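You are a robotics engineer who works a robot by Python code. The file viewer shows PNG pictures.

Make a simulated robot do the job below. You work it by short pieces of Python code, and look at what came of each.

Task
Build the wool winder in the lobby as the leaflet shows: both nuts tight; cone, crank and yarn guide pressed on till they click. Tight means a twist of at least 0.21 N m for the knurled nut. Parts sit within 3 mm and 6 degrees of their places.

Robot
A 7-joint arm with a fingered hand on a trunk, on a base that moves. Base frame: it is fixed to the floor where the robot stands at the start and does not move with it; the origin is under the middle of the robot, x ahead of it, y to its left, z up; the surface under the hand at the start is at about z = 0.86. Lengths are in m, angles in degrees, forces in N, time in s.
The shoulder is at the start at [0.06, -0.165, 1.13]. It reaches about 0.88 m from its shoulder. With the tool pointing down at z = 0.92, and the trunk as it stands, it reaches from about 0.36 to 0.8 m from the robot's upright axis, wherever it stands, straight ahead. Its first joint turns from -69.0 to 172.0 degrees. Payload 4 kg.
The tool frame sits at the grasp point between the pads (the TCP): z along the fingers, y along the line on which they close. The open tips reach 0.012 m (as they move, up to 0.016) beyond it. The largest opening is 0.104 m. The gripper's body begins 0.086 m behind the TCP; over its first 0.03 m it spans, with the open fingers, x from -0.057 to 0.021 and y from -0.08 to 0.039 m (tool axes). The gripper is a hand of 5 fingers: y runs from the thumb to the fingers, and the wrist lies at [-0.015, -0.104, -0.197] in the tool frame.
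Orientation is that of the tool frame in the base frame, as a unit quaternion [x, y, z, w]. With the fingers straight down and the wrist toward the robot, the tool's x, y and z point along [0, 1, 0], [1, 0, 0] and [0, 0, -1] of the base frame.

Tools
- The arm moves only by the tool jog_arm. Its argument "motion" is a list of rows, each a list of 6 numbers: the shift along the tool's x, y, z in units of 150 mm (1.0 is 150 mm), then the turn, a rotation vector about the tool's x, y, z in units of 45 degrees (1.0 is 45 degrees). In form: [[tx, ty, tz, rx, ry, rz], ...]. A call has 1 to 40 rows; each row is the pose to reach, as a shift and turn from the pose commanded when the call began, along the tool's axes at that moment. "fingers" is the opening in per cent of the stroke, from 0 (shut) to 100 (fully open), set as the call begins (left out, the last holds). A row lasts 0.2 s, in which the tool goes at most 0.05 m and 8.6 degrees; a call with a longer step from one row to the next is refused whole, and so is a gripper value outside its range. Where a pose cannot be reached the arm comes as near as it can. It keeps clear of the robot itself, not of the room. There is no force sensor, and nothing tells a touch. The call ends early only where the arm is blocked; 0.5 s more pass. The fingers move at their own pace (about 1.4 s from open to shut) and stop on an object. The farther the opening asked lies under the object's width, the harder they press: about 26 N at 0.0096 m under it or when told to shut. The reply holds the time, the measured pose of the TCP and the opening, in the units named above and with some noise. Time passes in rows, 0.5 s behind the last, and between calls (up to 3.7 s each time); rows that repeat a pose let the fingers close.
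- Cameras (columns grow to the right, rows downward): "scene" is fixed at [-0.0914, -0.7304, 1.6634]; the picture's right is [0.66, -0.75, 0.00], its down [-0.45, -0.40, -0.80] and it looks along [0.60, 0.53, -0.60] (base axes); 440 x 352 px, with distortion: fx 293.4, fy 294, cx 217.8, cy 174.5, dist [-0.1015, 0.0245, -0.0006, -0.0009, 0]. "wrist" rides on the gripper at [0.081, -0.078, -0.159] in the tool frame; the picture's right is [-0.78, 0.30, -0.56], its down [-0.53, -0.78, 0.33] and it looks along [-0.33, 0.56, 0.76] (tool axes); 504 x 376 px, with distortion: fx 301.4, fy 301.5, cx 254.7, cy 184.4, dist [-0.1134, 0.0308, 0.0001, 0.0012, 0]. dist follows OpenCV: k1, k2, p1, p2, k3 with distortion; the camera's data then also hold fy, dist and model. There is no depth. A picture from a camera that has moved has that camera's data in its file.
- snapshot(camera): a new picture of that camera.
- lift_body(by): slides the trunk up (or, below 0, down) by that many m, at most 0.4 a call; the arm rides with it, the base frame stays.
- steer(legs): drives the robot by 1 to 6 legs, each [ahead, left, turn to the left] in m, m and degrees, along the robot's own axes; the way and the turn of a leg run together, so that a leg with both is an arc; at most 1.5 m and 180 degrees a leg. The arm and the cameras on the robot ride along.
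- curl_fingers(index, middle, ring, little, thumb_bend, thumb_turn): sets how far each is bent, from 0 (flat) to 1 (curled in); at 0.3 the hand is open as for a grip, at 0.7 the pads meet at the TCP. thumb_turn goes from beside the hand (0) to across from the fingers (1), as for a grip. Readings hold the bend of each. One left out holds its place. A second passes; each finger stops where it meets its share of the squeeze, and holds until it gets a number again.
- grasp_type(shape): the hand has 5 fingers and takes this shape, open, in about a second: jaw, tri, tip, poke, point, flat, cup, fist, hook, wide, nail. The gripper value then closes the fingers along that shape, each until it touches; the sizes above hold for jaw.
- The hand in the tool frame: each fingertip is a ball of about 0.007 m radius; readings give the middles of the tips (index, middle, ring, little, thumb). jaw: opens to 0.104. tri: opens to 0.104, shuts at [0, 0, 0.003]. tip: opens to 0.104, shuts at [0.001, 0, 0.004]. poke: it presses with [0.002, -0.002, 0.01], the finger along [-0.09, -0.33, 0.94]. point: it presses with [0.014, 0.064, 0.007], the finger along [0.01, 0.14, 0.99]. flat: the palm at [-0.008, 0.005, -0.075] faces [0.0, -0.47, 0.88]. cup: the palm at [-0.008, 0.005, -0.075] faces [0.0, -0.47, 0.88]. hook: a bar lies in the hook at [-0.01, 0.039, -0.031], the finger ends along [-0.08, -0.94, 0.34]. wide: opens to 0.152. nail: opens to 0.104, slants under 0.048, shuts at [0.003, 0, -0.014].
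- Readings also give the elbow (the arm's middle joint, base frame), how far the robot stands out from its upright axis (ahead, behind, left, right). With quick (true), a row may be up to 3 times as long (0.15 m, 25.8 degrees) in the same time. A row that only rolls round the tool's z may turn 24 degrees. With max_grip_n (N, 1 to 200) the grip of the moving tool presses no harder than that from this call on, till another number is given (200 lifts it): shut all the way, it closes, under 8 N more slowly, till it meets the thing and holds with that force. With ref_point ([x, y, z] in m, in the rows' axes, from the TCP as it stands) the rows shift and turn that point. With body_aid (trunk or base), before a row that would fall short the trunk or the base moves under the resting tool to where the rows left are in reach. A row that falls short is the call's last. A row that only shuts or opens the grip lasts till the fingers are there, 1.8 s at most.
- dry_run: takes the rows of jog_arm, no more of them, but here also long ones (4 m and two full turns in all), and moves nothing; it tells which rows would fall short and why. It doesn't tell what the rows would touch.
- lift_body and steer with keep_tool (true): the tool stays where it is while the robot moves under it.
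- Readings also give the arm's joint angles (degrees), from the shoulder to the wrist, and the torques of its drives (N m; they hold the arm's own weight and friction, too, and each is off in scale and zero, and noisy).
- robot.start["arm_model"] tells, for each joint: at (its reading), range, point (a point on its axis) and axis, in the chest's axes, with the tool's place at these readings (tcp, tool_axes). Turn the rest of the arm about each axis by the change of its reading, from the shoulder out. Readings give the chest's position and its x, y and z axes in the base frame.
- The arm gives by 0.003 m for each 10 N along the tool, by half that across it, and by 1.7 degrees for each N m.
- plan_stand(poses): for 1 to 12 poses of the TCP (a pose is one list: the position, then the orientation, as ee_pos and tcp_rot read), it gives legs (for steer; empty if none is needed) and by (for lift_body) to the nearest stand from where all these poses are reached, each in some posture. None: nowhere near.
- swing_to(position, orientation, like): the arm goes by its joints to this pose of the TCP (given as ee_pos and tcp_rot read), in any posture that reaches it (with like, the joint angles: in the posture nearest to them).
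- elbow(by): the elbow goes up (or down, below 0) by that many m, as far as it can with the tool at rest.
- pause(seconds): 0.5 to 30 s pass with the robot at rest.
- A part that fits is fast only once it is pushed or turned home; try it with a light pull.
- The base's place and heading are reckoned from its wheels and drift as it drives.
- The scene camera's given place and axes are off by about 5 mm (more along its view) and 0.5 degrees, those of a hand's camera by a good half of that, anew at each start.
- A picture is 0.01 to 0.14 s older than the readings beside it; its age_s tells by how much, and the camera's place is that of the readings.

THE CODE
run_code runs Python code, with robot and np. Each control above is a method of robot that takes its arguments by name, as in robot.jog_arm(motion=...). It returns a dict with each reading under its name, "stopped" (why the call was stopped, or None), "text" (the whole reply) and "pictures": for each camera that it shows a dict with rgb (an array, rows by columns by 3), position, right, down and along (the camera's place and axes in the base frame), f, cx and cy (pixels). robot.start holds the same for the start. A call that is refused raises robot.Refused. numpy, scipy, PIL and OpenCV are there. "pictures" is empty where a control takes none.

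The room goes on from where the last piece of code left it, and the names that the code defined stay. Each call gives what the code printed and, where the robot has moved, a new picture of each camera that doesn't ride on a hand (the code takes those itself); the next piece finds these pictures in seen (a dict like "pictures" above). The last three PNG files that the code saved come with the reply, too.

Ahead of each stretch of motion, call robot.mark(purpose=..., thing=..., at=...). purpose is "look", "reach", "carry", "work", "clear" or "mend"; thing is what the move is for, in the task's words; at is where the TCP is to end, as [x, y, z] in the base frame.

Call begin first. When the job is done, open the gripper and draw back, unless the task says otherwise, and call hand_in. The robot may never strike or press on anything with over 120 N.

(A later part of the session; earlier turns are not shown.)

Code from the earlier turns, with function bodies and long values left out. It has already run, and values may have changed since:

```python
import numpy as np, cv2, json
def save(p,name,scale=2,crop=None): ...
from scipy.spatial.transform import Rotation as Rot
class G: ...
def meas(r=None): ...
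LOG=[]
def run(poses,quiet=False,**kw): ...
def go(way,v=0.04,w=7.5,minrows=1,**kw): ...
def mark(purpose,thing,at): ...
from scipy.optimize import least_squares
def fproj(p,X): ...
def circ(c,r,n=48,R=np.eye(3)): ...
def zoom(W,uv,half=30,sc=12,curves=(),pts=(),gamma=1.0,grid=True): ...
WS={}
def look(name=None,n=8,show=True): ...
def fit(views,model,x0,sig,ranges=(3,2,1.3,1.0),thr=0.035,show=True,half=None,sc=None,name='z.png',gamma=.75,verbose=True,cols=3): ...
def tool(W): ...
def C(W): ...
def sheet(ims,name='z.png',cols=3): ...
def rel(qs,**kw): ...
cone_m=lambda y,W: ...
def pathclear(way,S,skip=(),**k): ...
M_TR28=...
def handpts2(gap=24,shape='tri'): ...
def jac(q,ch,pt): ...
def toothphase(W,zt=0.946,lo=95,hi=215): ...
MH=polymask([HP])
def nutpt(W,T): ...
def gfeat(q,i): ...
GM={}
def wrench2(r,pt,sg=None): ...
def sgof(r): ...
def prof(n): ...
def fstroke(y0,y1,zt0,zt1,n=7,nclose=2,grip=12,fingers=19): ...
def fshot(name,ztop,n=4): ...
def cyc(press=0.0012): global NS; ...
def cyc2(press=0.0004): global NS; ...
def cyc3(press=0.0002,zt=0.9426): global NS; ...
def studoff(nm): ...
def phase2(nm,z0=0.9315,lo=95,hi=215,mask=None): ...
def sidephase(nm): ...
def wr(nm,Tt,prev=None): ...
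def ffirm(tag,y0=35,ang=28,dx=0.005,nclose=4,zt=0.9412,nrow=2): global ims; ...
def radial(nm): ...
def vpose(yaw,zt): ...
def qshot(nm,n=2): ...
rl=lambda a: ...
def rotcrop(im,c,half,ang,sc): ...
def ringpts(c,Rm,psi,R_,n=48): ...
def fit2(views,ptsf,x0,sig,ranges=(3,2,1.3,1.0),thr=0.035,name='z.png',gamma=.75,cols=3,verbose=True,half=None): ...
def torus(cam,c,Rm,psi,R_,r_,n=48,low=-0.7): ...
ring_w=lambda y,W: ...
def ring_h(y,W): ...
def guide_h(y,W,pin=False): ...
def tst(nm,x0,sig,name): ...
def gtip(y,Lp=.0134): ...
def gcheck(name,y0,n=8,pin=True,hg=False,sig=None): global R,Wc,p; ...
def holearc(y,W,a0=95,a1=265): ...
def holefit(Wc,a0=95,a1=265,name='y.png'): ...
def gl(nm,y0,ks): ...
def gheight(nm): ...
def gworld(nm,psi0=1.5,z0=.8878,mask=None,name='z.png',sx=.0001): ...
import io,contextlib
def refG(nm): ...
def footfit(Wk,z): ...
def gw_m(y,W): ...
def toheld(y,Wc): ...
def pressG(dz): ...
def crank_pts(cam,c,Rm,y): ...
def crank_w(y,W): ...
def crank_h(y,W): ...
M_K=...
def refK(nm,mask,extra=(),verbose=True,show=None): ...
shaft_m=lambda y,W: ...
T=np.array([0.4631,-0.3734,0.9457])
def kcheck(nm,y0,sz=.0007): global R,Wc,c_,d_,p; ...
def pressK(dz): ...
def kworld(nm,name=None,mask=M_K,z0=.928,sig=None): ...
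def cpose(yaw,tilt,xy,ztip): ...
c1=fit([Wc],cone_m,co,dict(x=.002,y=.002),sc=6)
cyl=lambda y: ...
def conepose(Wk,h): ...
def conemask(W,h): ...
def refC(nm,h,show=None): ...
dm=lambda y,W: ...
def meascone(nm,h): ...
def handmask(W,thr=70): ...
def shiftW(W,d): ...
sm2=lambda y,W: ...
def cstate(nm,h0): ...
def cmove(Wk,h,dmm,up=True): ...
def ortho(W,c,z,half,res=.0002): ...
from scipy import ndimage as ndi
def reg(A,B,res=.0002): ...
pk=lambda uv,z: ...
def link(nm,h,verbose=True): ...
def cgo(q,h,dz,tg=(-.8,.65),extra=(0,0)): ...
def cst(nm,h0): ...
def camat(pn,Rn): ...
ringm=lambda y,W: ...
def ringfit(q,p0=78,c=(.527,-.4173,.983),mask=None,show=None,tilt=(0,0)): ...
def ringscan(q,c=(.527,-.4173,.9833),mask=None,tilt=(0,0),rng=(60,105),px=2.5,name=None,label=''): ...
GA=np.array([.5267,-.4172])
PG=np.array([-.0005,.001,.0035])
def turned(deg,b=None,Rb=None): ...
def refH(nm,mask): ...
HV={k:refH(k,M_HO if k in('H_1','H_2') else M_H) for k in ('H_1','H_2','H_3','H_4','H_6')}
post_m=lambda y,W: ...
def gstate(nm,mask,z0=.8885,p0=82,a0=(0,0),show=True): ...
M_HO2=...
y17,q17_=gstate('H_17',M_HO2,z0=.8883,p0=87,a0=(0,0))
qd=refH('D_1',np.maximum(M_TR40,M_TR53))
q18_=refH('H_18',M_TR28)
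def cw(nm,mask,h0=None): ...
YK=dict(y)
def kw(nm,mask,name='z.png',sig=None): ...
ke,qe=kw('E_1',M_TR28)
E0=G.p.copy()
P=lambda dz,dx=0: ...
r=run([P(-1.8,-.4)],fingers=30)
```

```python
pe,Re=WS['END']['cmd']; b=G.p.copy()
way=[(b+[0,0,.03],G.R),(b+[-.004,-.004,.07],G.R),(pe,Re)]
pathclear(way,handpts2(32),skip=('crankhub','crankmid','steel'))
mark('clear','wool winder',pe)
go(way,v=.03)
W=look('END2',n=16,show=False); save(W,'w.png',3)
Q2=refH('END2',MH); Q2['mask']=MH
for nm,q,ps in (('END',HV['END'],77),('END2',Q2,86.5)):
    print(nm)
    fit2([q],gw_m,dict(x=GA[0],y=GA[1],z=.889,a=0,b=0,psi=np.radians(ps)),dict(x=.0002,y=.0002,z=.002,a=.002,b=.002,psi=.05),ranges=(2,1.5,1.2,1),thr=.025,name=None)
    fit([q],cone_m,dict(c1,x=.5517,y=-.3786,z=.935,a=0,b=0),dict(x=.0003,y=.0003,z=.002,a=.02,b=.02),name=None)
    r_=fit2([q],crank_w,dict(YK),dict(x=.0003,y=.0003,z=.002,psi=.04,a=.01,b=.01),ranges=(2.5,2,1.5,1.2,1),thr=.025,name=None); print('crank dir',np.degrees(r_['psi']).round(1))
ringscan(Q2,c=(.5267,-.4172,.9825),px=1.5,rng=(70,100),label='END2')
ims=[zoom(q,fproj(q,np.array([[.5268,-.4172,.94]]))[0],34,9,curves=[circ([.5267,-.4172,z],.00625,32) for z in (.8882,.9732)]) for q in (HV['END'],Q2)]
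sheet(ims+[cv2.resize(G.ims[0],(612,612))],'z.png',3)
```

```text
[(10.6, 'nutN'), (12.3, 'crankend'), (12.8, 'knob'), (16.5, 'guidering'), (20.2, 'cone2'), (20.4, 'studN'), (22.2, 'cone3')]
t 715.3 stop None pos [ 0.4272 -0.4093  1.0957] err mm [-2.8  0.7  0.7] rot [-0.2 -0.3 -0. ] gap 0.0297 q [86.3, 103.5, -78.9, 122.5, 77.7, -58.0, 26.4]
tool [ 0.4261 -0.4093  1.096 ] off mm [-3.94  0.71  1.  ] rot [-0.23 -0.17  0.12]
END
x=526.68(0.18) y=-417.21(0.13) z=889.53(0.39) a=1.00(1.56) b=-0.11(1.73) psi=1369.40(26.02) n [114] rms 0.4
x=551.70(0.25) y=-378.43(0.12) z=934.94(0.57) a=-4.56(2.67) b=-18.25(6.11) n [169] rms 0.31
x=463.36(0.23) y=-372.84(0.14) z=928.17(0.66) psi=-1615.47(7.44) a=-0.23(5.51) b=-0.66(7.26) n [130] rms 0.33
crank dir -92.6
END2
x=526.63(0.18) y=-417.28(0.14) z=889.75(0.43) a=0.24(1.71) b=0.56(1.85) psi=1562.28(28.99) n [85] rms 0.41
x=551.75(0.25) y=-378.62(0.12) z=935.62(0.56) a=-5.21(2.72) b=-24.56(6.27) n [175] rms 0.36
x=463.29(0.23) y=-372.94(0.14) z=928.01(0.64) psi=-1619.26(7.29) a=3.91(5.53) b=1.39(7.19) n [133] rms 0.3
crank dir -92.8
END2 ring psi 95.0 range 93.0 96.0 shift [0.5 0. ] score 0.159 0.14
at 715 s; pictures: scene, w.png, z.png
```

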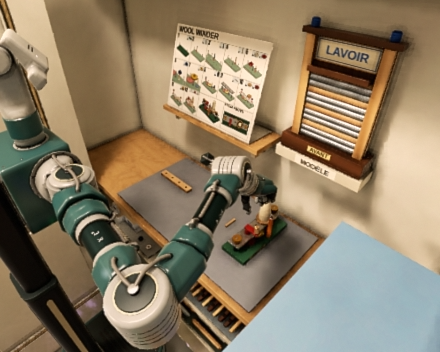

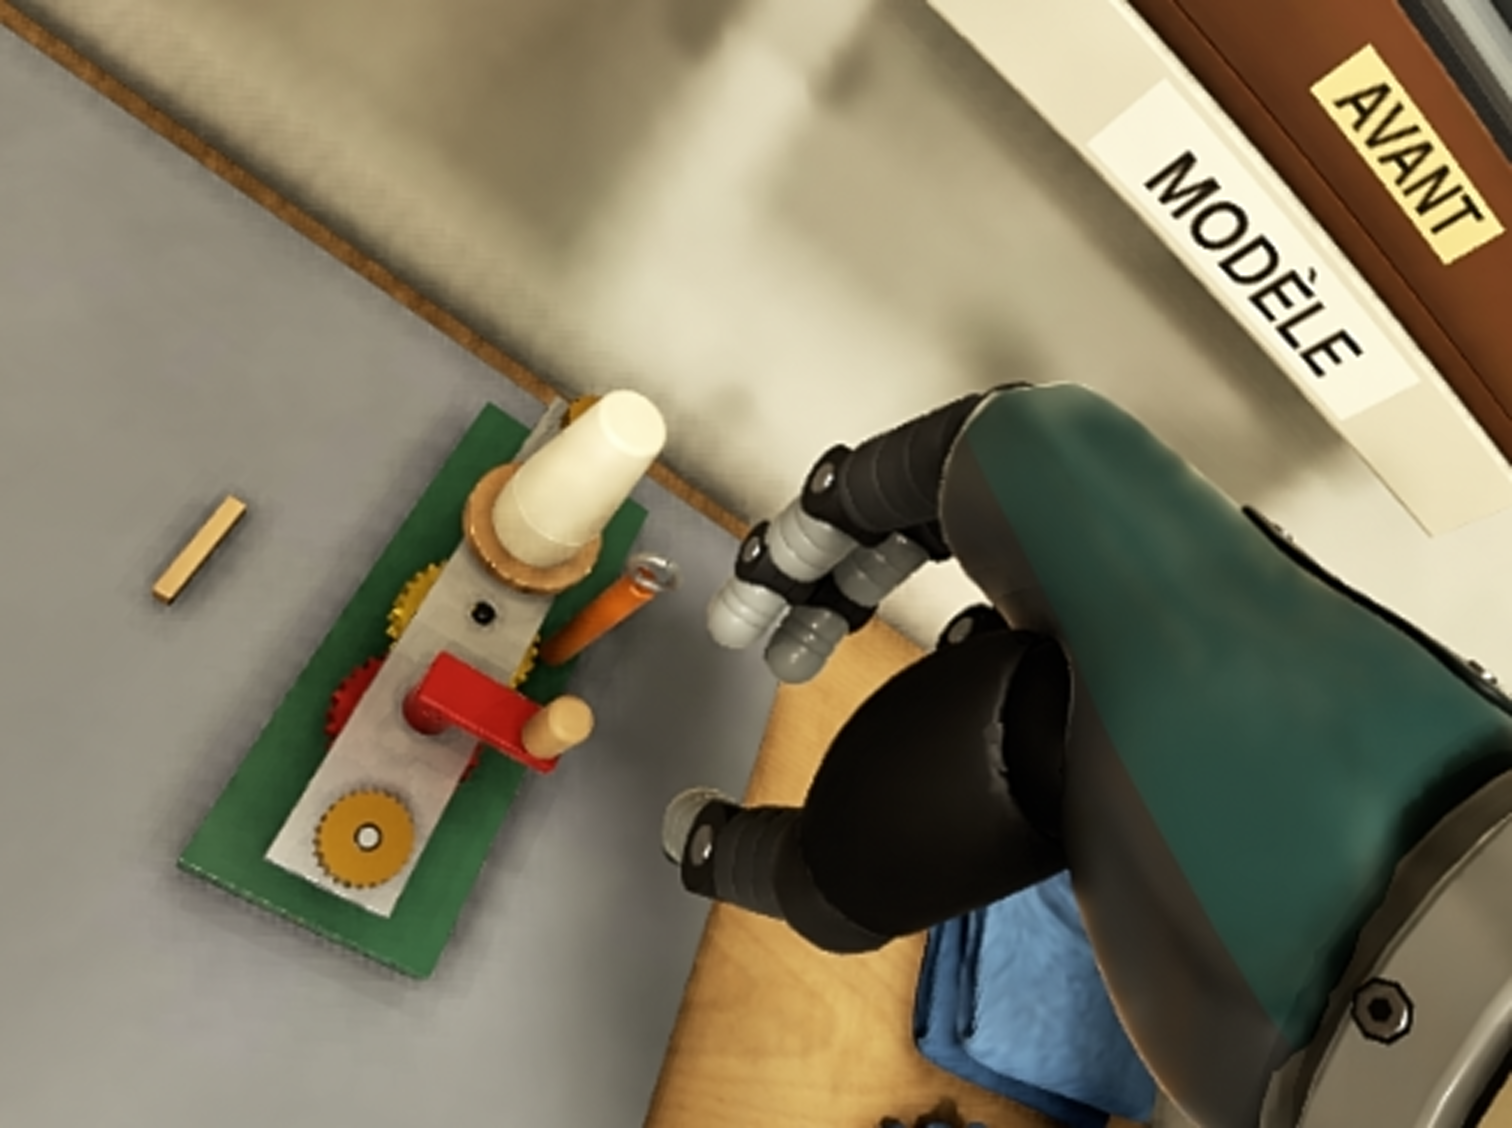

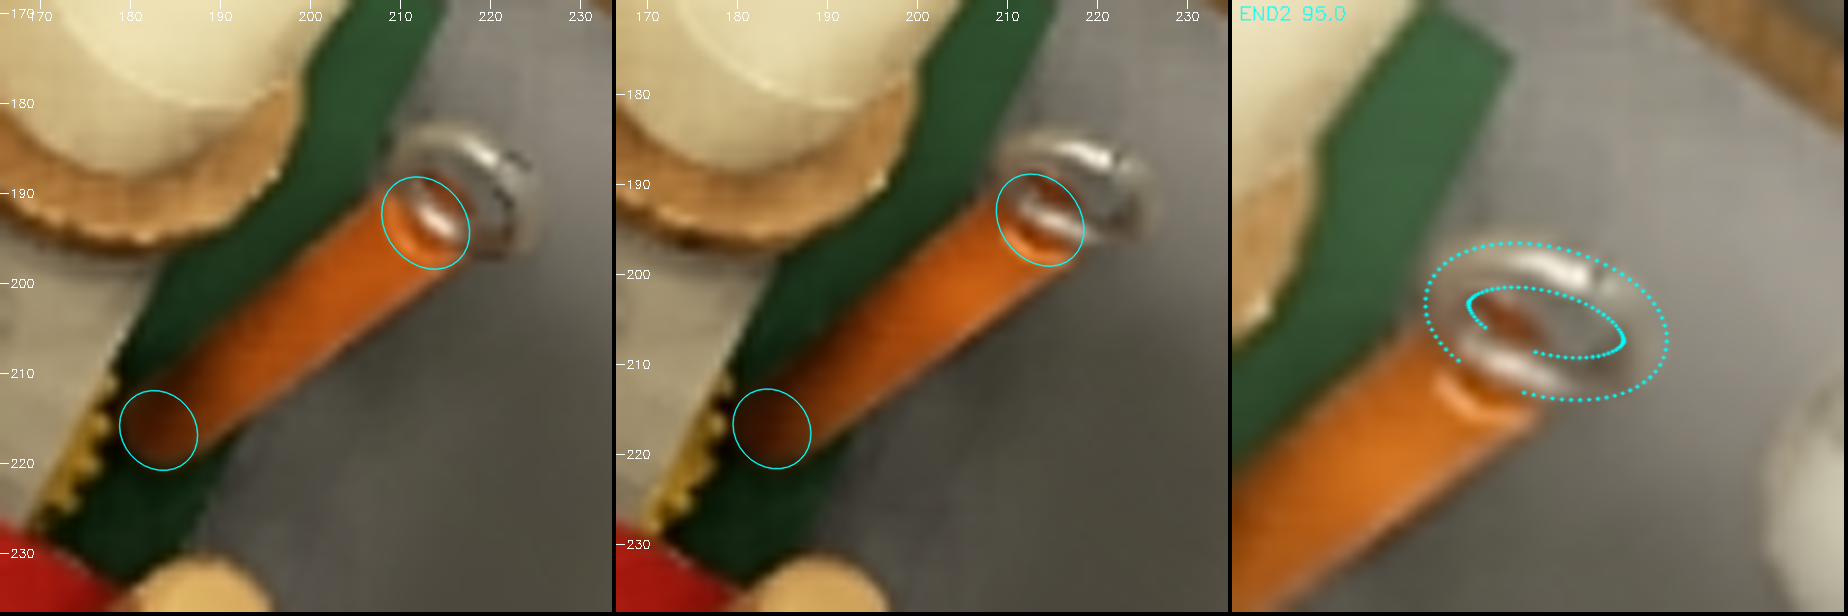

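```python
W=look('END3',n=48,show=False); Q3=refH('END3',MH)
def ringov(q,ps,c=(.5267,-.4172,.9827),px=1.5,mask=None,h=17,s_=13,g=.8,label=''):
    with contextlib.redirect_stdout(io.StringIO()):
        I=np.sqrt(q['rgb'].astype(np.float32)/255); gx=ndi.gaussian_filter(I,(.45,.45,0),order=(0,1,0)); gy=ndi.gaussian_filter(I,(.45,.45,0),order=(1,0,0))
    gg=np.arange(-px,px+.01,.125); D=np.array([(a,b) for a in gg for b in gg])
    P,Tn,V=torus(q['position'],np.array(c),np.eye(3),np.radians(ps),.00882,.00188,n=72,low=-.95); P=P[V];Tn=Tn[V]
    uv=fproj(q,P); tg=fproj(q,P+Tn*1e-4)-uv; tg/=np.linalg.norm(tg,axis=1,keepdims=True); nr=np.c_[-tg[:,1],tg[:,0]]
    ok=np.ones(len(uv),bool) if mask is None else mask[uv[:,1].round().astype(int),uv[:,0].round().astype(int)]==0
    U=(uv[ok][None]+D[:,None]).astype(np.float32); a=cv2.remap(gx,U[...,0],U[...,1],cv2.INTER_CUBIC); b=cv2.remap(gy,U[...,0],U[...,1],cv2.INTER_CUBIC); n_=nr[ok]
    s=np.sqrt(np.linalg.norm(a*n_[None,:,0,None]+b*n_[None,:,1,None],axis=2)).mean(1); i=s.argmax()
    ce=fproj(q,np.array([c]))[0]; im=zoom(q,ce,h,s_,grid=False,gamma=g); o0=np.round(ce)-h
    lo,hi=np.percentile(im,(2,98)); im=np.clip((im-lo)/(hi-lo)*255,0,255).astype(np.uint8)
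    for u in (uv+D[i])[::2]:
        a=(u-o0+.5)*s_-.5; cv2.circle(im,(int(round(a[0]*16)),int(round(a[1]*16))),18,(0,255,255),-1,cv2.LINE_AA,4)
    cv2.putText(im,f'{label} {ps} s{s[i]:.3f} {D[i]}',(5,15),0,.5,(0,255,255),1); return im
ims=[]
for nm,q,h,s_,mk in (('H_17',q17_,22,10,M_HO2),('H_18',q18_,18,12,None),('END3',Q3,13,17,None)):
    for ps in (83,86.5,90,93.5): ims.append(cv2.resize(ringov(q,ps,h=h,s_=s_,mask=mk,label=nm),(450,450)))
sheet(ims,'z.png',4)
sheet([zoom(q,fproj(q,np.array([[.5267,-.4172,.98]]))[0],26,8,gamma=.7) for q in (qd,qe,C(WS['E_7']))],'z2.png',3)
```

```text
tool [ 0.4261 -0.4093  1.096 ] off mm [-3.94  0.71  1.  ] rot [-0.23 -0.17  0.12]
at 715 s; pictures: z.png, z2.png
```

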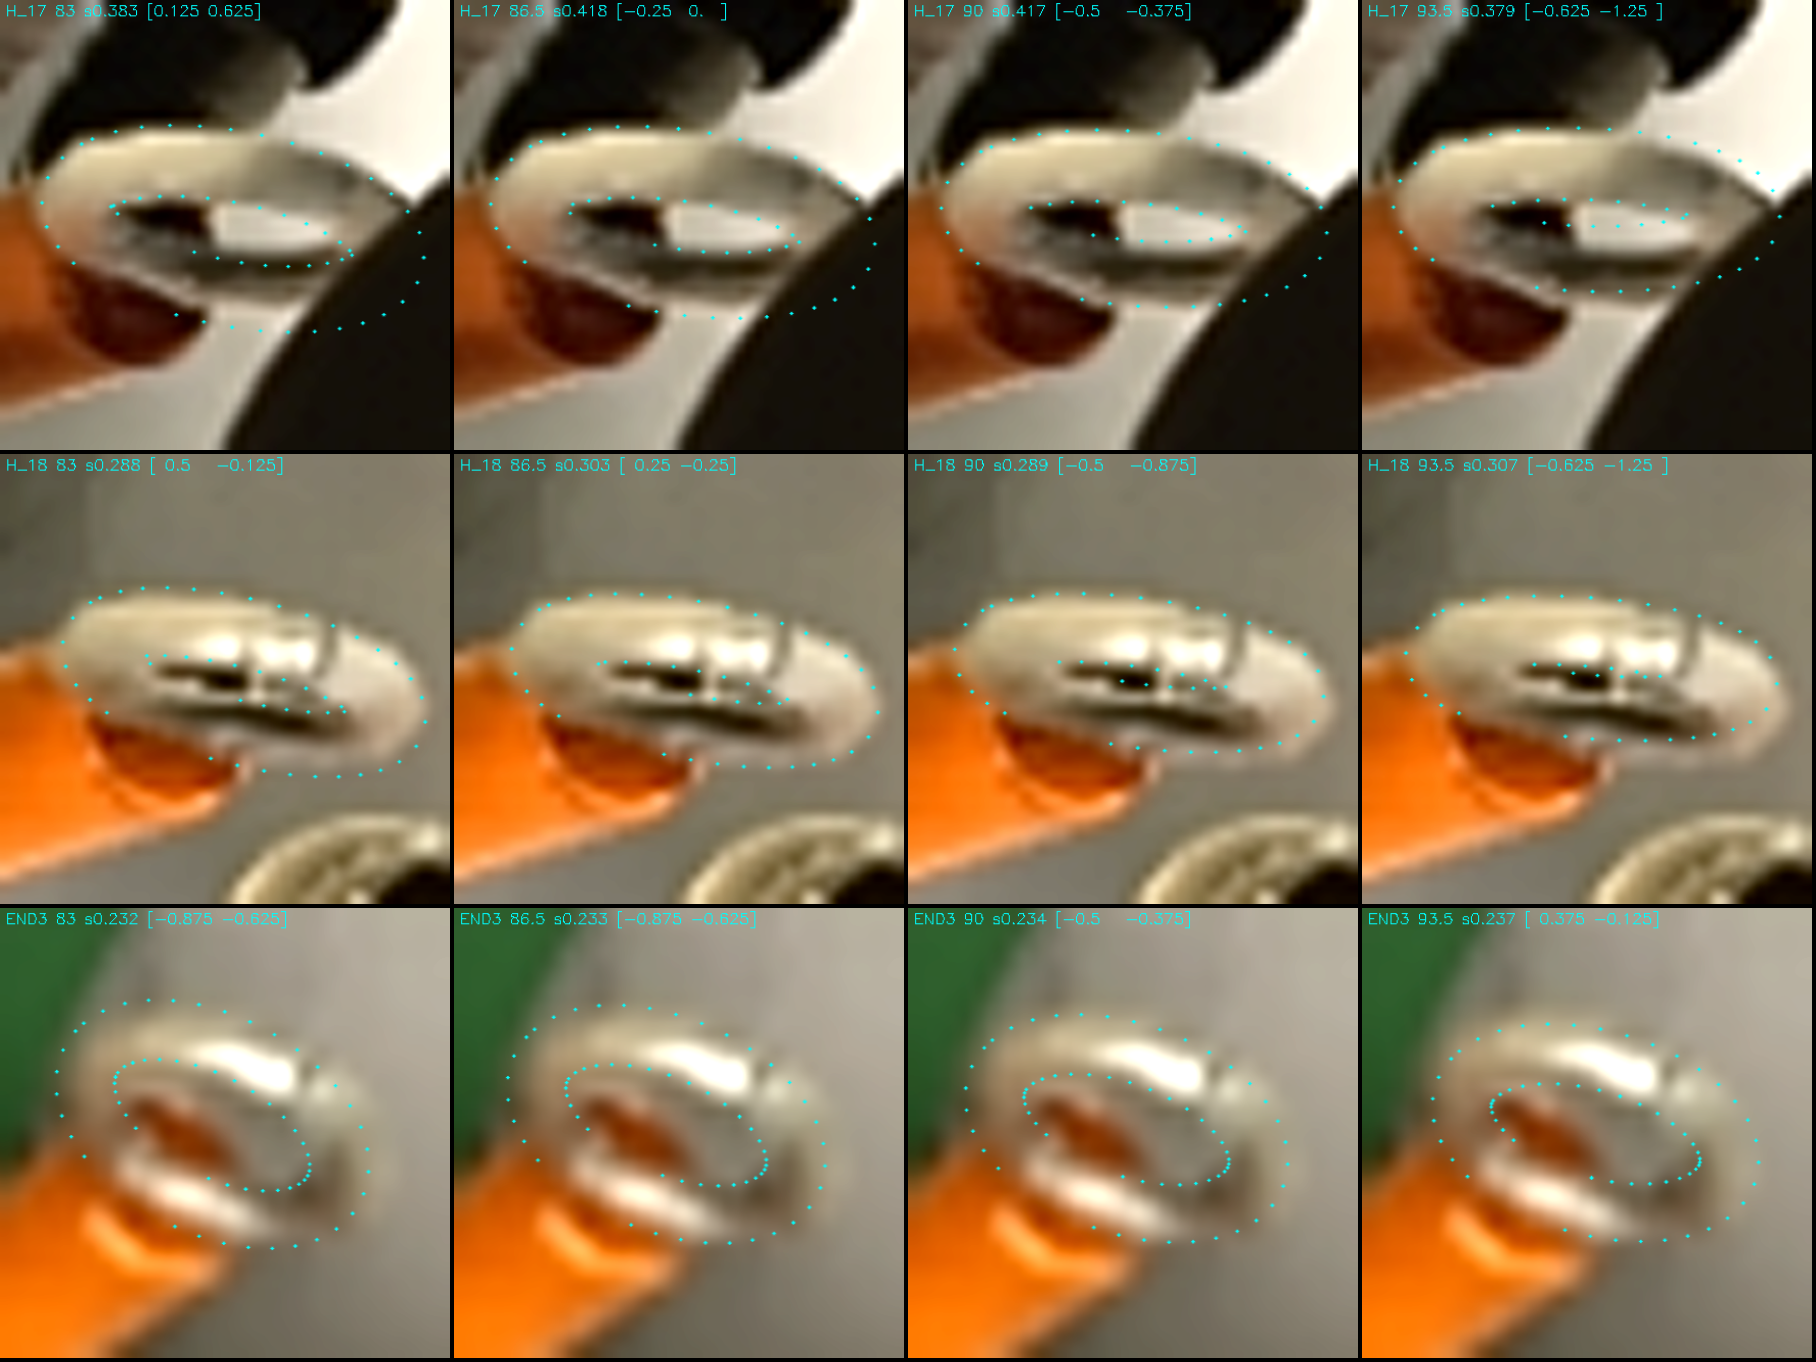

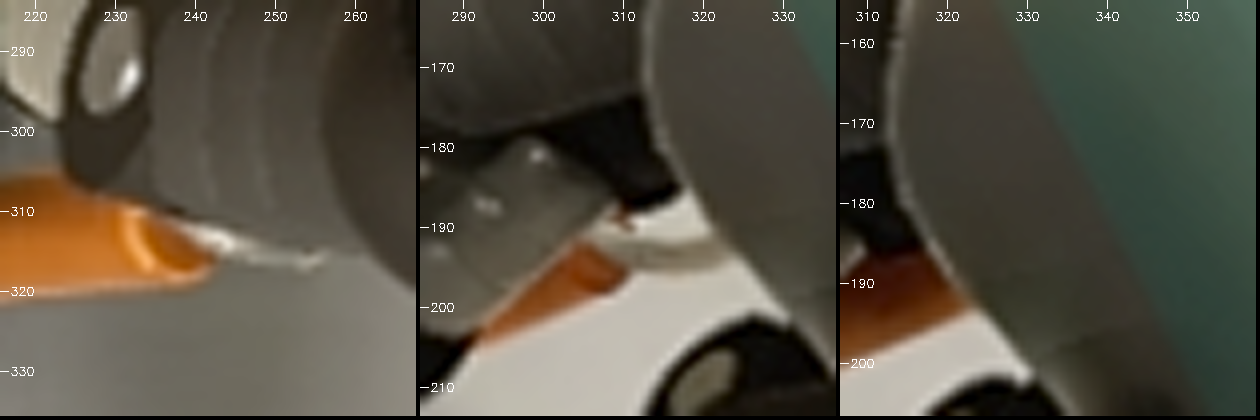

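```python
def ridges(q,c=(.5267,-.4172,.9827)):
    c=np.array(c); out=[]
    for sg in (1,-1):
        pt0=c+[0,0,sg*.0088+.001]; ce=fproj(q,np.array([pt0]))[0]
        g=np.arange(-5,5.01,.125); X,Yy=np.meshgrid(ce[0]+g,ce[1]+g); I=cv2.remap(q['rgb'].astype(np.float32).min(2),X.astype(np.float32),Yy.astype(np.float32),cv2.INTER_CUBIC)
        thr=np.median(I)+.45*(I.max()-np.median(I)); lab,n=ndi.label(I>thr); k=lab.ravel()[I.argmax()]; w=np.where(lab==k,I-thr,0)
        m=np.array([(w*X).sum(),(w*Yy).sum()])/w.sum(); d=np.stack([X-m[0],Yy-m[1]],-1); Cv=np.einsum('ij,ijk,ijl->kl',w,d,d); ev,V=np.linalg.eigh(Cv)
        out.append((round(np.degrees(np.arctan(V[1,1]/V[0,1])),1),m.round(1).tolist()))
    sl={}
    for ps in (77,86.5,93):
        u=np.array([np.cos(np.radians(ps)),np.sin(np.radians(ps)),0]); a=fproj(q,np.array([c+u*.003,c-u*.003])); sl[ps]=round(np.degrees(np.arctan((a[1,1]-a[0,1])/(a[1,0]-a[0,0]))),1)
    print(out,sl)
ridges(HV['END']); ridges(Q2); ridges(Q3)
Q3['mask']=MH
for nm,grp,ps in (('loose',[HV['END'],HV['H_1'],HV['H_2']],77),('loose near',[HV['H_1'],HV['H_2']],77),('now',[Q3,q17_,q18_],87),('now near',[q17_,q18_],87)):
    print(nm,end=' '); fit2(grp,gw_m,dict(x=GA[0],y=GA[1],z=.889,a=0,b=0,psi=np.radians(ps)),dict(x=.0005,y=.0005,z=.002,a=.02,b=.02,psi=.05),ranges=(2,1.5,1.2,1),thr=.025,name=None)
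# END against END3, registered on the plate
A=dict(HV['END']); B=dict(Q3); A['mk']=MH; B['mk']=MH
for n,(c,r) in dict(black=((.5072,-.3759,.927),.01),nutN=((.4095,-.3699,.946),.017),yellow=((.505,-.347,.905),.012),posttop=((.5267,-.4172,.970),.009),postfoot=((.5267,-.4172,.892),.010),conetop=((.551,-.378,1.019),.017),knob=((.4617,-.408,.98),.011)).items():
    print(n,reg(ortho(A,c,c[2],r),ortho(B,c,c[2],r)))
```

```text
[(np.float64(35.2), [219.3, 185.7]), (np.float64(37.5), [214.2, 193.1])] {77: np.float64(41.5), 86.5: np.float64(33.6), 93: np.float64(28.1)}
[(np.float64(22.3), [219.4, 186.8]), (np.float64(21.8), [216.0, 194.3])] {77: np.float64(41.3), 86.5: np.float64(33.5), 93: np.float64(27.9)}
[(np.float64(22.2), [219.4, 186.8]), (np.float64(21.9), [216.0, 194.4])] {77: np.float64(41.3), 86.5: np.float64(33.5), 93: np.float64(27.9)}
loose x=526.07(0.10) y=-417.05(0.19) z=890.20(0.28) a=-0.97(2.65) b=0.67(1.33) psi=1330.35(9.91) n [106, 62, 54] rms 0.45
loose near x=526.06(0.10) y=-417.49(0.37) z=889.30(0.85) a=-3.07(5.24) b=2.63(1.78) psi=1325.53(11.22) n [67, 64] rms 0.45
now x=526.65(0.12) y=-417.27(0.17) z=887.89(0.38) a=6.42(2.46) b=3.68(1.32) psi=1516.97(9.89) n [80, 54, 98] rms 0.47
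now near x=526.60(0.15) y=-417.24(0.26) z=887.78(0.70) a=2.62(3.17) b=3.58(2.02) psi=1518.81(9.89) n [60, 93] rms 0.45
black [ 0.01 -0.03]
nutN [-0.13 -0.1 ]
yellow [ 0.04 -0.13]
posttop [-0.3   0.02]
postfoot [ 0.   -0.25]
conetop [ 0.36 -0.35]
knob [-0.25 -0.3 ]
at 715 s; pictures: none, as the robot has not moved
```

```python
def hl_pred(q,ps,h,c=np.array([.5267,-.4172,.9827])):
    u=np.array([np.cos(np.radians(ps)),np.sin(np.radians(ps)),0]); n=np.cross(u,[0,0,1.]); T=np.cross(h,n); T/=np.linalg.norm(T)
    rad=np.cross(T,n); rad*=np.sign(rad[2]); out=[]
    for sg in (1,-1):
        P=c+sg*rad*.00882+h*.00188; a=fproj(q,np.array([P,P+T*.001])); out.append((np.degrees(np.arctan((a[1,1]-a[0,1])/(a[1,0]-a[0,0]))),a[0]))
    return out
obs={'a':(HV['END'],(35.2,37.5),np.array([[219.3,185.7],[214.2,193.1]])),'b':(Q3,(22.2,21.9),np.array([[219.4,186.8],[216.0,194.4]]))}
for pa in (76,77,79):
    def rs(z):
        h=np.array([z[0],z[1],1.]); h/=np.linalg.norm(h); o=[]
        for (q,sl,uv),ps,sh in ((obs['a'],pa,z[3:5]),(obs['b'],z[2],z[5:7])):
            pr=hl_pred(q,ps,h)
            for i in (0,1): o+=[(pr[i][0]-sl[i])/1.5]+list((pr[i][1]+sh-uv[i])/.2)
        return np.r_[o,z[3:7]/.7]
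    so=least_squares(rs,[-.3,.1,88,0,0,0,0]); sd=np.sqrt(np.diag(np.linalg.inv(so.jac.T@so.jac)))
    print('before',pa,'now',so.x[2].round(1),'sd',sd[2].round(1),'h',so.x[:2].round(2),'shift',so.x[3:].round(2),'cost',so.cost.round(1))
ims=[zoom(q,fproj(q,np.array([[.5267,-.4172,.9827]]))[0],13,22,grid=False) for q in (HV['END'],Q3)]
def ringdraw(q,ps,sh):
    P,_,V=torus(q['position'],np.array([.5267,-.4172,.9827]),np.eye(3),np.radians(ps),.00882,.00188,n=48,low=-.95); ce=fproj(q,np.array([[.5267,-.4172,.9827]]))[0]
    im=zoom(q,ce,13,17,grid=False); lo,hi=np.percentile(im,(25,93)); im=np.clip((im-lo)/(hi-lo)*255,0,255).astype(np.uint8); o0=np.round(ce)-13
    for u in fproj(q,P[V])+sh:
        a=(u-o0+.5)*17-.5; cv2.circle(im,(int(round(a[0]*16)),int(round(a[1]*16))),20,(0,0,255),-1,cv2.LINE_AA,4)
    cv2.putText(im,str(ps),(5,15),0,.5,(0,255,255),1); return im
sheet([ringdraw(Q3,ps,np.array([.2,0])) for ps in (84,87,90,93)],'z.png',4)
```

```text
before 76 now 89.5 sd 1.4 h [-0.45  0.3 ] shift [-0.31 -0.39 -0.1   0.19] cost 4.2
before 77 now 89.6 sd 1.4 h [-0.51  0.3 ] shift [-0.29 -0.46 -0.07  0.12] cost 4.3
before 79 now 89.7 sd 1.4 h [-0.65  0.3 ] shift [-0.23 -0.62 -0.01 -0.04] cost 6.2
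at 715 s; pictures: z.png
```

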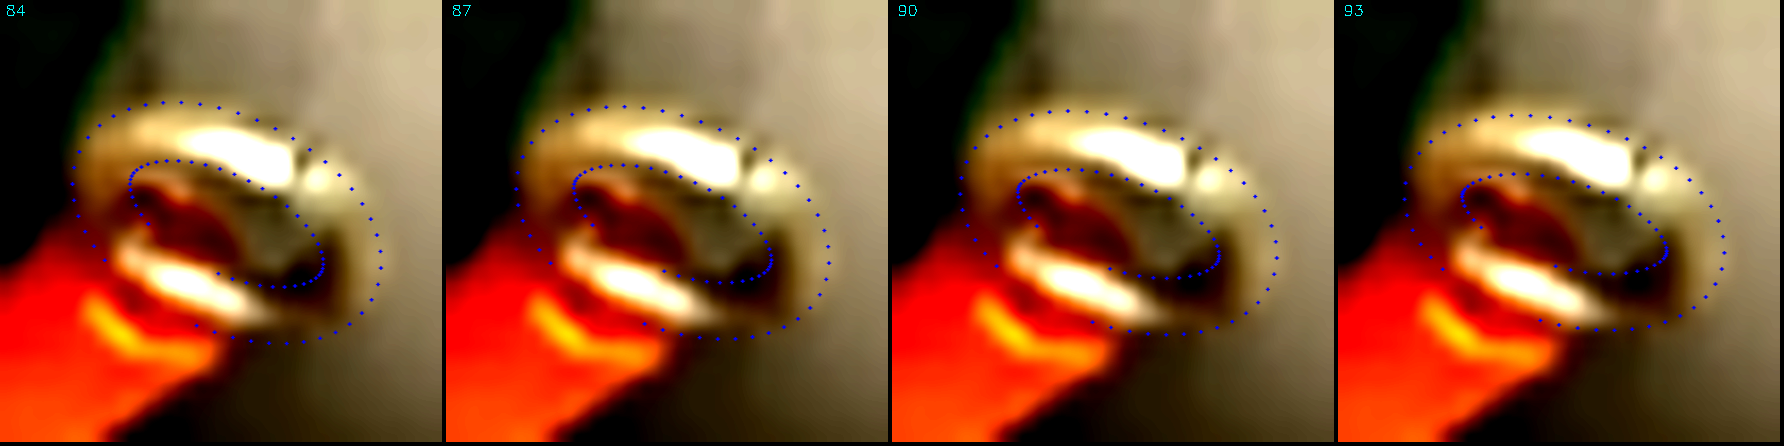

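```python
for nm,c in (('near',(.4095,-.3699)),('far',(.6053,-.3817))):
    print(nm); rows=[]
    for p_,R_,r in LOG:
        if np.hypot(*(np.array(r['ee_pos'][:2])-c))<.02 and r['ee_pos'][2]<.96 and 440<r['t']<600 or (np.hypot(*(np.array(r['ee_pos'][:2])-c))<.02 and r['ee_pos'][2]<.96 and nm=='near' and 300<r['t']<600):
            pm,Rm_=meas(r)
            with contextlib.redirect_stdout(io.StringIO()): F=wrench2(r,Rm_.T@(np.r_[c,.94]-pm))
            rows.append((r['t'],round(float(np.degrees(np.arctan2(R_[1,1],R_[0,1]))),1),round(float(np.degrees(Rot.from_matrix(Rm_@R_.T).as_rotvec()[2])),2),r['finger_gap'],F[:3].round(1).tolist(),round(float(F[5]),3),r['joint torques'][4:]))
    for x in rows[-26:]: print(x)
```

```text
near
(332.7, 82.5, -0.07, 0.039, [0.2, -0.0, 0.6], 0.064, [0.61, 0.07, 0.09])
(338.7, -86.0, -0.1, 0.022, [0.1, 0.4, 0.2], 0.044, [-0.51, -0.51, 0.06])
(343.1, 82.5, 0.28, 0.0381, [0.4, -0.1, 0.1], 0.056, [0.74, -0.02, 0.09])
(349.0, -86.0, 0.01, 0.0214, [-2.6, -0.0, -0.9], 0.04, [-1.0, -0.16, 0.16])
(353.5, 82.5, -0.18, 0.0383, [0.0, 0.0, 0.1], 0.045, [0.63, 0.08, 0.08])
(359.6, -86.0, 0.13, 0.0212, [-1.7, 0.3, 0.8], 0.016, [-0.67, -0.15, 0.08])
(364.2, 82.5, 0.16, 0.0375, [0.5, 0.1, 0.1], 0.047, [0.65, 0.01, 0.08])
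(370.1, -86.0, 0.13, 0.023, [-1.6, 0.8, -0.3], 0.063, [-0.81, -0.33, 0.13])
(374.6, 82.5, 0.28, 0.0378, [0.1, -0.4, 1.3], 0.082, [0.64, 0.13, 0.09])
(377.7, 45.0, -0.13, 0.0203, [-2.2, 1.7, 0.9], 0.042, [-0.07, 0.98, -0.04])
(379.2, 7.5, -0.12, 0.02, [0.9, 2.0, -0.5], 0.063, [-0.45, 0.15, 0.0])
(380.9, -37.5, -0.04, 0.0216, [1.1, -0.1, -1.3], 0.012, [-0.73, -0.15, 0.02])
(382.8, -86.0, 0.13, 0.0199, [3.7, -1.0, 0.6], 0.041, [0.28, -0.81, -0.11])
(387.4, 82.5, 0.05, 0.0388, [0.2, 0.2, -0.2], -0.004, [0.66, 0.01, 0.04])
(391.4, 0.0, -0.0, 0.0202, [-1.5, -8.4, 0.9], 0.138, [0.58, 1.78, 0.47])
(393.4, 0.0, 0.08, 0.0355, [-0.4, -0.4, 0.7], -0.003, [-0.29, 0.55, 0.04])
(394.6, 0.0, 0.16, 0.0222, [0.7, -0.3, 1.0], 0.015, [-0.28, 0.4, 0.05])
(395.6, -12.0, 0.39, 0.0172, [1.5, 1.6, -0.9], 0.174, [-0.55, -0.18, 0.1])
(396.6, -24.0, 0.74, 0.0165, [4.0, 3.7, -2.3], 0.268, [-0.7, -1.13, 0.05])
(397.5, -33.0, 0.74, 0.0165, [4.3, 4.2, -2.4], 0.163, [-0.77, -1.27, -0.05])
(398.4, -42.0, 0.52, 0.0159, [11.0, 6.2, -3.5], 0.104, [-0.17, -2.64, -0.36])
(400.3, -42.0, 0.16, 0.0372, [0.3, -0.0, -0.2], -0.009, [-0.66, -0.01, 0.02])
(403.0, -70.0, 0.17, 0.0163, [4.5, 3.5, -2.2], 0.246, [-0.57, -1.72, 0.07])
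(407.8, -40.0, 0.16, 0.0388, [0.1, 0.1, -1.2], -0.061, [-0.75, 0.02, -0.02])
(410.4, -68.0, 0.01, 0.0172, [6.9, 2.1, -2.5], 0.274, [0.05, -1.82, -0.01])
(412.1, -68.0, -0.1, 0.04, [0.3, 0.1, -0.1], 0.027, [-0.66, -0.26, 0.06])
far
(544.6, 57.0, 0.05, 0.0356, [-0.1, -0.2, 0.8], -0.022, [0.53, 0.41, 0.0])
(547.1, -14.0, -0.13, 0.0225, [-0.3, -1.7, -0.5], 0.057, [-0.12, 0.7, 0.12])
(549.9, 57.0, -0.32, 0.035, [-0.1, -0.1, 0.8], 0.094, [0.46, 0.45, 0.1])
(552.4, -14.0, 0.19, 0.0224, [-0.2, -2.1, -0.3], 0.1, [-0.18, 0.69, 0.18])
(555.1, 57.0, 0.29, 0.0357, [0.4, 0.0, -0.3], 0.067, [0.46, 0.42, 0.09])
(557.6, -14.0, 0.03, 0.0215, [-2.1, -2.3, 0.5], 0.081, [-0.13, 1.0, 0.2])
(560.4, 57.0, 0.03, 0.0343, [-0.1, -0.5, 0.5], 0.092, [0.47, 0.49, 0.11])
(563.1, -14.0, 0.03, 0.0226, [0.5, 2.0, 0.3], 0.064, [-0.49, 0.0, -0.02])
(565.9, 57.0, 0.29, 0.033, [0.0, -0.2, 0.4], 0.03, [0.5, 0.44, 0.05])
(568.3, -14.0, 0.35, 0.0229, [-1.4, -1.0, -0.7], 0.116, [-0.34, 0.72, 0.17])
(571.2, 57.0, 0.27, 0.033, [-0.5, -0.4, 0.6], 0.048, [0.52, 0.51, 0.06])
(573.8, -14.0, 0.35, 0.0218, [0.3, 1.1, -1.1], 0.048, [-0.6, 0.3, 0.04])
(576.4, 34.0, 0.31, 0.0349, [-0.0, -0.1, 0.3], 0.002, [0.44, 0.54, 0.02])
(578.3, 6.0, 0.65, 0.0167, [-3.6, 7.1, -0.2], 0.15, [-1.23, 0.8, -0.1])
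(580.1, 6.0, 0.32, 0.0358, [0.4, -0.5, 1.3], 0.009, [0.07, 0.51, 0.03])
(581.3, 35.0, -0.03, 0.0363, [-0.3, -0.0, 0.4], 0.056, [0.31, 0.57, 0.07])
(583.9, 7.0, 0.46, 0.0175, [-3.4, 6.9, -1.0], 0.079, [-1.3, 0.9, -0.13])
(585.8, 7.0, -0.03, 0.0337, [1.7, -0.8, 0.8], -0.066, [0.18, 0.34, -0.03])
(587.0, 36.0, -0.0, 0.0354, [-0.4, -0.1, 1.1], 0.046, [0.26, 0.62, 0.05])
(588.7, 28.5, 0.42, 0.0167, [-3.4, 3.2, 0.4], 0.124, [-0.28, 1.4, -0.03])
(589.4, 21.0, 0.35, 0.0154, [-2.6, 4.0, 0.8], 0.18, [-0.6, 1.16, 0.01])
(590.1, 13.5, 0.47, 0.0154, [-1.8, 2.8, 0.2], 0.262, [-0.49, 0.97, 0.15])
(591.8, 13.5, 0.15, 0.034, [0.9, -0.5, 0.0], 0.023, [0.14, 0.61, 0.06])
(594.1, -6.5, 0.34, 0.0182, [1.7, 1.7, -0.8], 0.204, [-0.27, 0.07, 0.1])
(594.8, -13.5, 0.1, 0.0172, [0.6, -3.7, 0.2], 0.168, [0.26, 0.82, 0.26])
(596.7, -13.5, 0.01, 0.034, [2.2, -0.3, 0.8], 0.024, [-0.16, 0.07, 0.0])
at 715 s; pictures: none, as the robot has not moved
```

```python
Tk=T
def tab(names,Tt):
    global T
    T=np.array(Tt)
    for nm in names:
        W=WS[nm]; r=W['r']; R_=W['cmd'][1]
        with contextlib.redirect_stdout(io.StringIO()):
            pt_,u_=nutpt(W,T); F=wrench2(r,pt_); ph=phase2(nm); tp=np.round(toothphase(W),1)
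        print(nm,r['t'],'yaw',round(float(np.degrees(np.arctan2(R_[1,1],R_[0,1]))),1),'gap',r['finger_gap'],'F',F[:3].round(1),'Mz',F[5].round(3),'phase',ph,tp)
tab(['F24a','F24b','F25b','F26a','F26b','F27b','FT0','FT1','FT2','FU0','FU1','FU2','FV0','FV1','FV2','FV3','FV4','FW1','FW2','FW3'],(.6053,-.3817))
print()
tab([k for k in WS if k.startswith('NB_') and WS[k]['r']['t']>376],(.4095,-.3699))
T=Tk
```

```text
F24a 555.1 yaw 57.0 gap 0.0357 F [ 0.4  0.  -0.3] Mz 0.067 phase ([1.2, 1.2, 12.2, 4.8], array([0.2, 0.5])) [3.8 1.8]
F24b 557.6 yaw -14.0 gap 0.0215 F [-2.1 -2.3  0.5] Mz 0.086 phase ([7.0, 4.4, 3.2, 3.1], array([-1.2,  1.6])) [5.1 6.8]
F25b 563.1 yaw -14.0 gap 0.0226 F [0.5 2.  0.3] Mz 0.061 phase ([0.0, 6.5, 9.9, 1.9], array([0.6, 0.9])) [5.2 7.4]
F26a 565.9 yaw 57.0 gap 0.033 F [-0.  -0.2  0.4] Mz 0.029 phase ([5.0, 2.4, 3.8, 5.2], array([-0.6,  1.5])) [5.9 2.1]
F26b 568.3 yaw -14.0 gap 0.0229 F [-1.3 -1.  -0.7] Mz 0.118 phase ([6.0, 3.8, 1.6, 3.2], array([ 0.4, -0.2])) [4.4 7.1]
F27b 573.8 yaw -14.0 gap 0.0218 F [ 0.3  1.1 -1. ] Mz 0.05 phase ([12.3, 6.3, 9.0, 3.2], array([ 1.3, -0.1])) [3.2 7. ]
FT0 576.4 yaw 34.0 gap 0.0349 F [-0.  -0.1  0.3] Mz 0.002 phase ([11.3, 1.7, 1.0, 5.9], array([-1.6, -0.1])) [0.2 0.6]
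FT1 578.3 yaw 6.0 gap 0.0167 F [-3.6  7.1 -0.2] Mz 0.148 phase ([5.3, 5.5, 10.6, 2.8], array([-2.2,  2. ])) [1.5 3.6]
FT2 580.1 yaw 6.0 gap 0.0358 F [ 0.4 -0.5  1.3] Mz 0.009 phase ([3.3, 4.2, 14.3, 2.1], array([-0.6,  0.1])) [1.8 6. ]
FU0 581.3 yaw 35.0 gap 0.0363 F [-0.2 -0.   0.4] Mz 0.056 phase ([5.4, 1.3, 11.0, 5.2], array([-1.6, -0.5])) [7. 1.]
FU1 583.9 yaw 7.0 gap 0.0175 F [-3.4  6.9 -1. ] Mz 0.072 phase ([14.8, 7.9, 13.2, 2.2], array([-0.7,  0.5])) [2.5 7.9]
FU2 585.8 yaw 7.0 gap 0.0337 F [ 1.7 -0.8  0.8] Mz -0.068 phase ([2.8, 3.4, 13.8, 2.1], array([-0.4,  0.6])) [13.3  3.5]
FV0 587.0 yaw 36.0 gap 0.0354 F [-0.4 -0.1  1.1] Mz 0.046 phase ([2.4, 1.7, 12.4, 6.0], array([-0.3, -0.5])) [1.8 3.8]
FV1 588.7 yaw 28.5 gap 0.0167 F [-3.4  3.2  0.4] Mz 0.122 phase ([3.3, 3.2, 11.7, 6.0], array([-1.8,  0.1])) [14.4  4.4]
FV2 589.4 yaw 21.0 gap 0.0154 F [-2.6  4.   0.8] Mz 0.177 phase ([8.9, 3.2, 12.8, 4.0], array([-2. ,  1.4])) [13.4  2.9]
FV3 590.1 yaw 13.5 gap 0.0154 F [-1.9  2.8  0.2] Mz 0.263 phase ([11.3, 4.1, 5.5, 1.6], array([-0.9,  0.9])) [1.1 3. ]
FV4 591.8 yaw 13.5 gap 0.034 F [ 0.9 -0.5  0. ] Mz 0.024 phase ([4.0, 2.1, 13.6, 3.3], array([-3.1,  0.6])) [8.7 5.4]
FW1 594.1 yaw -6.5 gap 0.0182 F [ 1.7  1.7 -0.8] Mz 0.201 phase ([7.8, 4.4, 1.7, 2.2], array([-0.9,  0.7])) [10.3  7.1]
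FW2 594.8 yaw -13.5 gap 0.0172 F [ 0.6 -3.7  0.2] Mz 0.171 phase ([10.1, 5.7, 8.0, 3.4], array([-0.3,  1.5])) [10.2  5.5]
FW3 596.7 yaw -13.5 gap 0.034 F [ 2.2 -0.3  0.8] Mz 0.019 phase ([10.7, 10.0, 8.2, 4.7], array([ 0.4, -0.1])) [10.9  9.7]

NB_e9a 377.7 yaw 45.0 gap 0.0203 F [-2.3  1.7  0.9] Mz 0.042 phase ([6.3, 7.0, 14.1, 2.8], array([-0.1,  1.6])) [11.1  9.3]
NB_e9b 379.2 yaw 7.5 gap 0.02 F [ 0.9  2.  -0.5] Mz 0.06 phase ([3.4, 6.6, 14.2, 2.6], array([0. , 1.1])) [8.8 5.1]
NB_e9c 380.9 yaw -37.5 gap 0.0216 F [ 1.1 -0.2 -1.3] Mz 0.011 phase ([8.1, 12.9, 5.9, 3.0], array([0.2, 0.4])) [ 8.  11.8]
NB_e9d 382.8 yaw -86.0 gap 0.0199 F [ 3.8 -0.9  0.6] Mz 0.028 phase ([2.5, 8.4, 14.4, 2.2], array([1.3, 0.9])) [ 0.2 12.1]
NB_s9 387.4 yaw 82.5 gap 0.0388 F [ 0.2  0.2 -0.2] Mz -0.004 phase ([1.5, 8.6, 12.2, 5.5], array([-0. ,  0.7])) [0.9 8.5]
NB_e10a 391.4 yaw 0.0 gap 0.0202 F [-1.5 -8.4  1. ] Mz 0.148 phase ([5.5, 2.1, 5.0, 1.6], array([0.4, 0.6])) [4.2 0.1]
NB_t0 393.4 yaw 0.0 gap 0.0355 F [-0.4 -0.4  0.7] Mz -0.003 phase ([5.1, 3.6, 1.9, 3.2], array([1.4, 1.4])) [4.8 3.6]
NB_t1 394.6 yaw 0.0 gap 0.0222 F [ 0.8 -0.3  1. ] Mz 0.014 phase ([1.5, 0.4, 9.3, 2.1], array([-0.1,  2.3])) [1.4 1.9]
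NB_t2 395.6 yaw -12.0 gap 0.0172 F [ 1.5  1.6 -0.9] Mz 0.169 phase ([13.7, 7.1, 11.1, 1.2], array([ 0.8, -0.7])) [4.  8.9]
NB_t3 396.6 yaw -24.0 gap 0.0165 F [ 4.1  3.7 -2.3] Mz 0.259 phase ([11.9, 11.5, 9.3, 1.2], array([ 1. , -0.4])) [ 2.6 17.1]
NB_t4 397.5 yaw -33.0 gap 0.0165 F [ 4.4  4.2 -2.4] Mz 0.153 phase ([3.7, 11.3, 1.1, 1.6], array([-1.3,  1.6])) [10.8 11.5]
NB_t5 398.4 yaw -42.0 gap 0.0159 F [11.   6.3 -3.5] Mz 0.082 phase ([4.7, 1.6, 14.4, 1.6], array([-0.4,  0.9])) [14.4  0.1]
NB_u0 400.3 yaw -42.0 gap 0.0372 F [ 0.3 -0.  -0.2] Mz -0.01 phase ([3.2, 18.6, 3.6, 2.5], array([-0.5,  0.6])) [ 4.7 15.8]
NB_u1 403.0 yaw -70.0 gap 0.0163 F [ 4.5  3.5 -2.2] Mz 0.237 phase ([6.6, 9.2, 0.1, 2.1], array([0. , 1.5])) [ 5.7 10.2]
NB_u2 407.8 yaw -40.0 gap 0.0388 F [ 0.1  0.1 -1.2] Mz -0.06 phase ([13.2, 18.9, 11.8, 2.5], array([-0.6,  1.7])) [13.2 15.6]
NB_va 410.4 yaw -68.0 gap 0.0172 F [ 6.9  2.  -2.5] Mz 0.266 phase ([14.5, 6.4, 10.4, 2.9], array([-0.1,  0.3])) [12. 11.]
NB_vb 412.1 yaw -68.0 gap 0.04 F [ 0.3  0.1 -0.1] Mz 0.026 phase ([0.1, 7.1, 13.5, 0.5], array([1.7, 0.1])) [13.  14.1]
at 715 s; pictures: none, as the robot has not moved
```

```python
def dtau(r):
    q_=np.array(r['joint angles']); return np.array(r['joint torques'])-np.array([np.r_[gfeat(q_,i),0]@GM[i][0] for i in range(7)])
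sig_=np.array([GM[i][1] for i in range(7)]); fr=np.array([GM[i][0][-1] for i in range(7)]); print(sig_.round(3),fr.round(3))
def est(nm,prev,c,pm,base=None):
    r=WS[nm]['r']; q_=np.array(r['joint angles']); p_,R_=tool(C(WS[nm])); pt_=R_.T@(np.r_[c,.941]-p_)
    sg=np.clip((q_-np.array(WS[prev]['r']['joint angles']))/.5,-1,1)
    d=dtau(r)-sg*fr*.7; s=np.hypot(sig_,fr*.4)
    if base: d=dtau(r)-dtau(WS[base]['r']); s=np.hypot(sig_*1.2,fr*.7)
    A=-jac(q_,np.array(r['chest position']),pt_).T; M=np.vstack([A/s[:,None],np.diag([1/30,1/30,1/30,1/pm,1/pm,1.])])
    F=np.linalg.lstsq(M,np.r_[d/s,np.zeros(6)],rcond=None)[0]; return round(float(F[5]),3),round(float(np.sqrt(np.linalg.inv(M.T@M)[5,5])),3)
for nm,prev,base,c in (('FT1','FT0','FT2',0),('FU1','FU0','FU2',0),('FV1','FV0',None,0),('FV2','FV1',None,0),('FV3','FV2','FV4',0),('FW1','FV4',None,0),('FW2','FW1','FW3',0),('NB_t2','NB_t1',None,1),('NB_t3','NB_t2',None,1),('NB_u1','NB_u0',None,1),('NB_va','NB_u2','NB_vb',1)):
    c=((.6053,-.3817),(.4095,-.3699))[c]
    print(nm,[est(nm,prev,c,pm) for pm in (.03,.1,.5)],'vs open',[est(nm,prev,c,pm,base) for pm in (.05,.5)] if base else '')
```

```text
[0.518 0.542 0.295 0.304 0.103 0.096 0.051] [ 0.069 -0.034  0.014 -0.033 -0.011  0.013 -0.003]
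FT1 [(0.156, 0.066), (0.131, 0.089), (-0.007, 0.176)] vs open [(0.144, 0.082), (0.106, 0.2)]
FU1 [(0.072, 0.066), (0.077, 0.089), (0.112, 0.179)] vs open [(0.138, 0.082), (0.317, 0.203)]
FV1 [(0.123, 0.065), (0.114, 0.088), (0.065, 0.191)] vs open 
FV2 [(0.171, 0.066), (0.186, 0.09), (0.347, 0.194)] vs open 
FV3 [(0.258, 0.066), (0.275, 0.09), (0.447, 0.191)] vs open [(0.231, 0.083), (0.405, 0.215)]
FW1 [(0.207, 0.063), (0.175, 0.085), (0.019, 0.15)] vs open 
FW2 [(0.171, 0.062), (0.165, 0.082), (0.136, 0.14)] vs open [(0.147, 0.077), (0.051, 0.163)]
NB_t2 [(0.168, 0.061), (0.175, 0.08), (0.206, 0.152)] vs open 
NB_t3 [(0.254, 0.06), (0.277, 0.079), (0.412, 0.162)] vs open 
NB_u1 [(0.241, 0.064), (0.231, 0.081), (0.137, 0.179)] vs open 
NB_va [(0.274, 0.064), (0.27, 0.081), (0.196, 0.181)] vs open [(0.242, 0.079), (0.465, 0.201)]
at 715 s; pictures: none, as the robot has not moved
```

```python
ims=[]
for nm,c in (('NB_t1',1),('NB_t2',1),('NB_t3',1),('NB_t4',1),('NB_u1',1),('NB_va',1),('F26b',0),('FT1',0),('FU1',0),('FV1',0),('FV2',0),('FV3',0),('FW1',0),('FW2',0)):
    W=WS[nm]; c=np.array(((.6053,-.3817),(.4095,-.3699))[c]); pt_,u_=nutpt(W,c); tp=W['tips'][[0,1,4]]
    ang=np.degrees(np.arctan2(tp[:,0]-pt_[0],np.array([1,1,-1])*(tp[:,1]-pt_[1])))
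    with contextlib.redirect_stdout(io.StringIO()): F=wrench2(W['r'],pt_)
    R_=tool(C(W))[1]
    print(nm,(tp*1e3).round(1).tolist(),'nut',(pt_[:2]*1e3).round(1),'ang',ang.round(0),'thumb-fingers x',round((tp[2,0]-tp[:2,0].mean())*1e3,1),'Ftool',(R_.T@F[:3]).round(1),'Mz',F[5].round(2))
    im=zoom(C(W),(250,240),42,4,gamma=.6,grid=False); cv2.putText(im,f'{nm} {F[5]:.2f}',(5,18),0,.6,(0,255,255),1); ims.append(im)
sheet(ims,'z.png',5)
print([k for k in WS['FV3']['r']])
```

```text
NB_t1 [[8.9, 14.9, 4.2], [-9.3, 16.3, 4.2], [-0.3, -20.0, 2.0]] nut [-0.  0.] ang [ 31. -30.  -1.] thumb-fingers x -0.1 Ftool [-0.3  0.8 -1. ] Mz 0.01
NB_t2 [[10.1, 12.3, 5.0], [-7.6, 15.7, 4.1], [-3.8, -20.0, 2.3]] nut [-1.4  0.6] ang [ 45. -22.  -7.] thumb-fingers x -5.0 Ftool [1.9 1.2 0.9] Mz 0.17
NB_t3 [[9.0, 12.1, 4.3], [-6.7, 17.8, 3.3], [0.7, -19.1, 2.0]] nut [-2.2  0.3] ang [ 43. -14.   9.] thumb-fingers x -0.4 Ftool [5.  2.3 2.3] Mz 0.26
NB_t4 [[8.5, 11.7, 3.4], [-7.7, 16.4, 4.0], [6.8, -17.7, 2.6]] nut [-2.8 -0.5] ang [ 43. -16.  29.] thumb-fingers x 6.4 Ftool [5.9 1.4 2.4] Mz 0.15
NB_u1 [[9.6, 13.1, 2.8], [-9.2, 17.1, 2.9], [-6.7, -17.8, 1.7]] nut [-2.3  1.6] ang [ 46. -24. -13.] thumb-fingers x -6.9 Ftool [ 5.4 -1.7  2.2] Mz 0.24
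NB_va [[9.4, 15.6, 4.2], [-9.4, 16.1, 2.8], [-3.1, -18.1, 1.4]] nut [0.8 1.1] ang [ 31. -34. -12.] thumb-fingers x -3.1 Ftool [7.1 0.7 2.5] Mz 0.27
F26b [[8.4, 17.3, 3.0], [-8.4, 17.5, 3.8], [0.0, -17.8, 3.0]] nut [-1.3  3.1] ang [ 34. -26.   4.] thumb-fingers x 0.0 Ftool [-1.3 -1.1  0.7] Mz 0.12
FT1 [[8.7, 13.8, 4.5], [-9.0, 15.8, 3.9], [-6.2, -18.2, 1.2]] nut [-0.3  0.5] ang [ 34. -30. -17.] thumb-fingers x -6.0 Ftool [ 7.5 -2.7  0.2] Mz 0.15
FU1 [[9.7, 15.3, 4.4], [-8.5, 15.5, 3.0], [-5.3, -17.1, 1.6]] nut [0.7 1.3] ang [ 33. -33. -18.] thumb-fingers x -5.9 Ftool [ 7.3 -2.5  1.1] Mz 0.07
FV1 [[9.1, 13.0, 4.4], [-7.8, 17.5, 4.4], [-0.3, -17.6, 3.6]] nut [-1.6  0. ] ang [ 40. -19.   4.] thumb-fingers x -1.0 Ftool [ 4.4 -1.5 -0.4] Mz 0.12
FV2 [[10.2, 12.2, 4.1], [-7.8, 17.5, 4.4], [-2.0, -17.6, 2.7]] nut [-2.1  0.9] ang [ 48. -19.   0.] thumb-fingers x -3.2 Ftool [ 4.7 -0.9 -0.8] Mz 0.18
FV3 [[11.0, 13.0, 4.1], [-11.3, 15.2, 3.1], [-2.1, -18.2, 2.7]] nut [-1.   1.2] ang [ 46. -36.  -3.] thumb-fingers x -2.0 Ftool [ 3.2 -1.1 -0.2] Mz 0.26
FW1 [[9.1, 13.5, 2.5], [-9.8, 15.2, 4.5], [-5.6, -17.9, 2.4]] nut [-1.9  1. ] ang [ 41. -29. -11.] thumb-fingers x -5.2 Ftool [1.9 1.5 0.8] Mz 0.2
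FW2 [[9.9, 16.5, 4.1], [-8.9, 14.2, 3.8], [-3.0, -17.7, 1.8]] nut [2.4 1.2] ang [ 26. -41. -16.] thumb-fingers x -3.5 Ftool [-3.5  1.4 -0.2] Mz 0.17
['stopped', 'text', 't', 'ee_pos', 'tcp_rot', 'finger_gap', 'shape', 'bend', 'fingertips', 'joint angles', 'joint torques', 'elbow', "joints allow a turn about the tool's z of", 'trunk travel left (down, up)', 'robot x, y, heading', 'stands out', 'chest position', 'chest axes']
at 715 s; pictures: z.png
```

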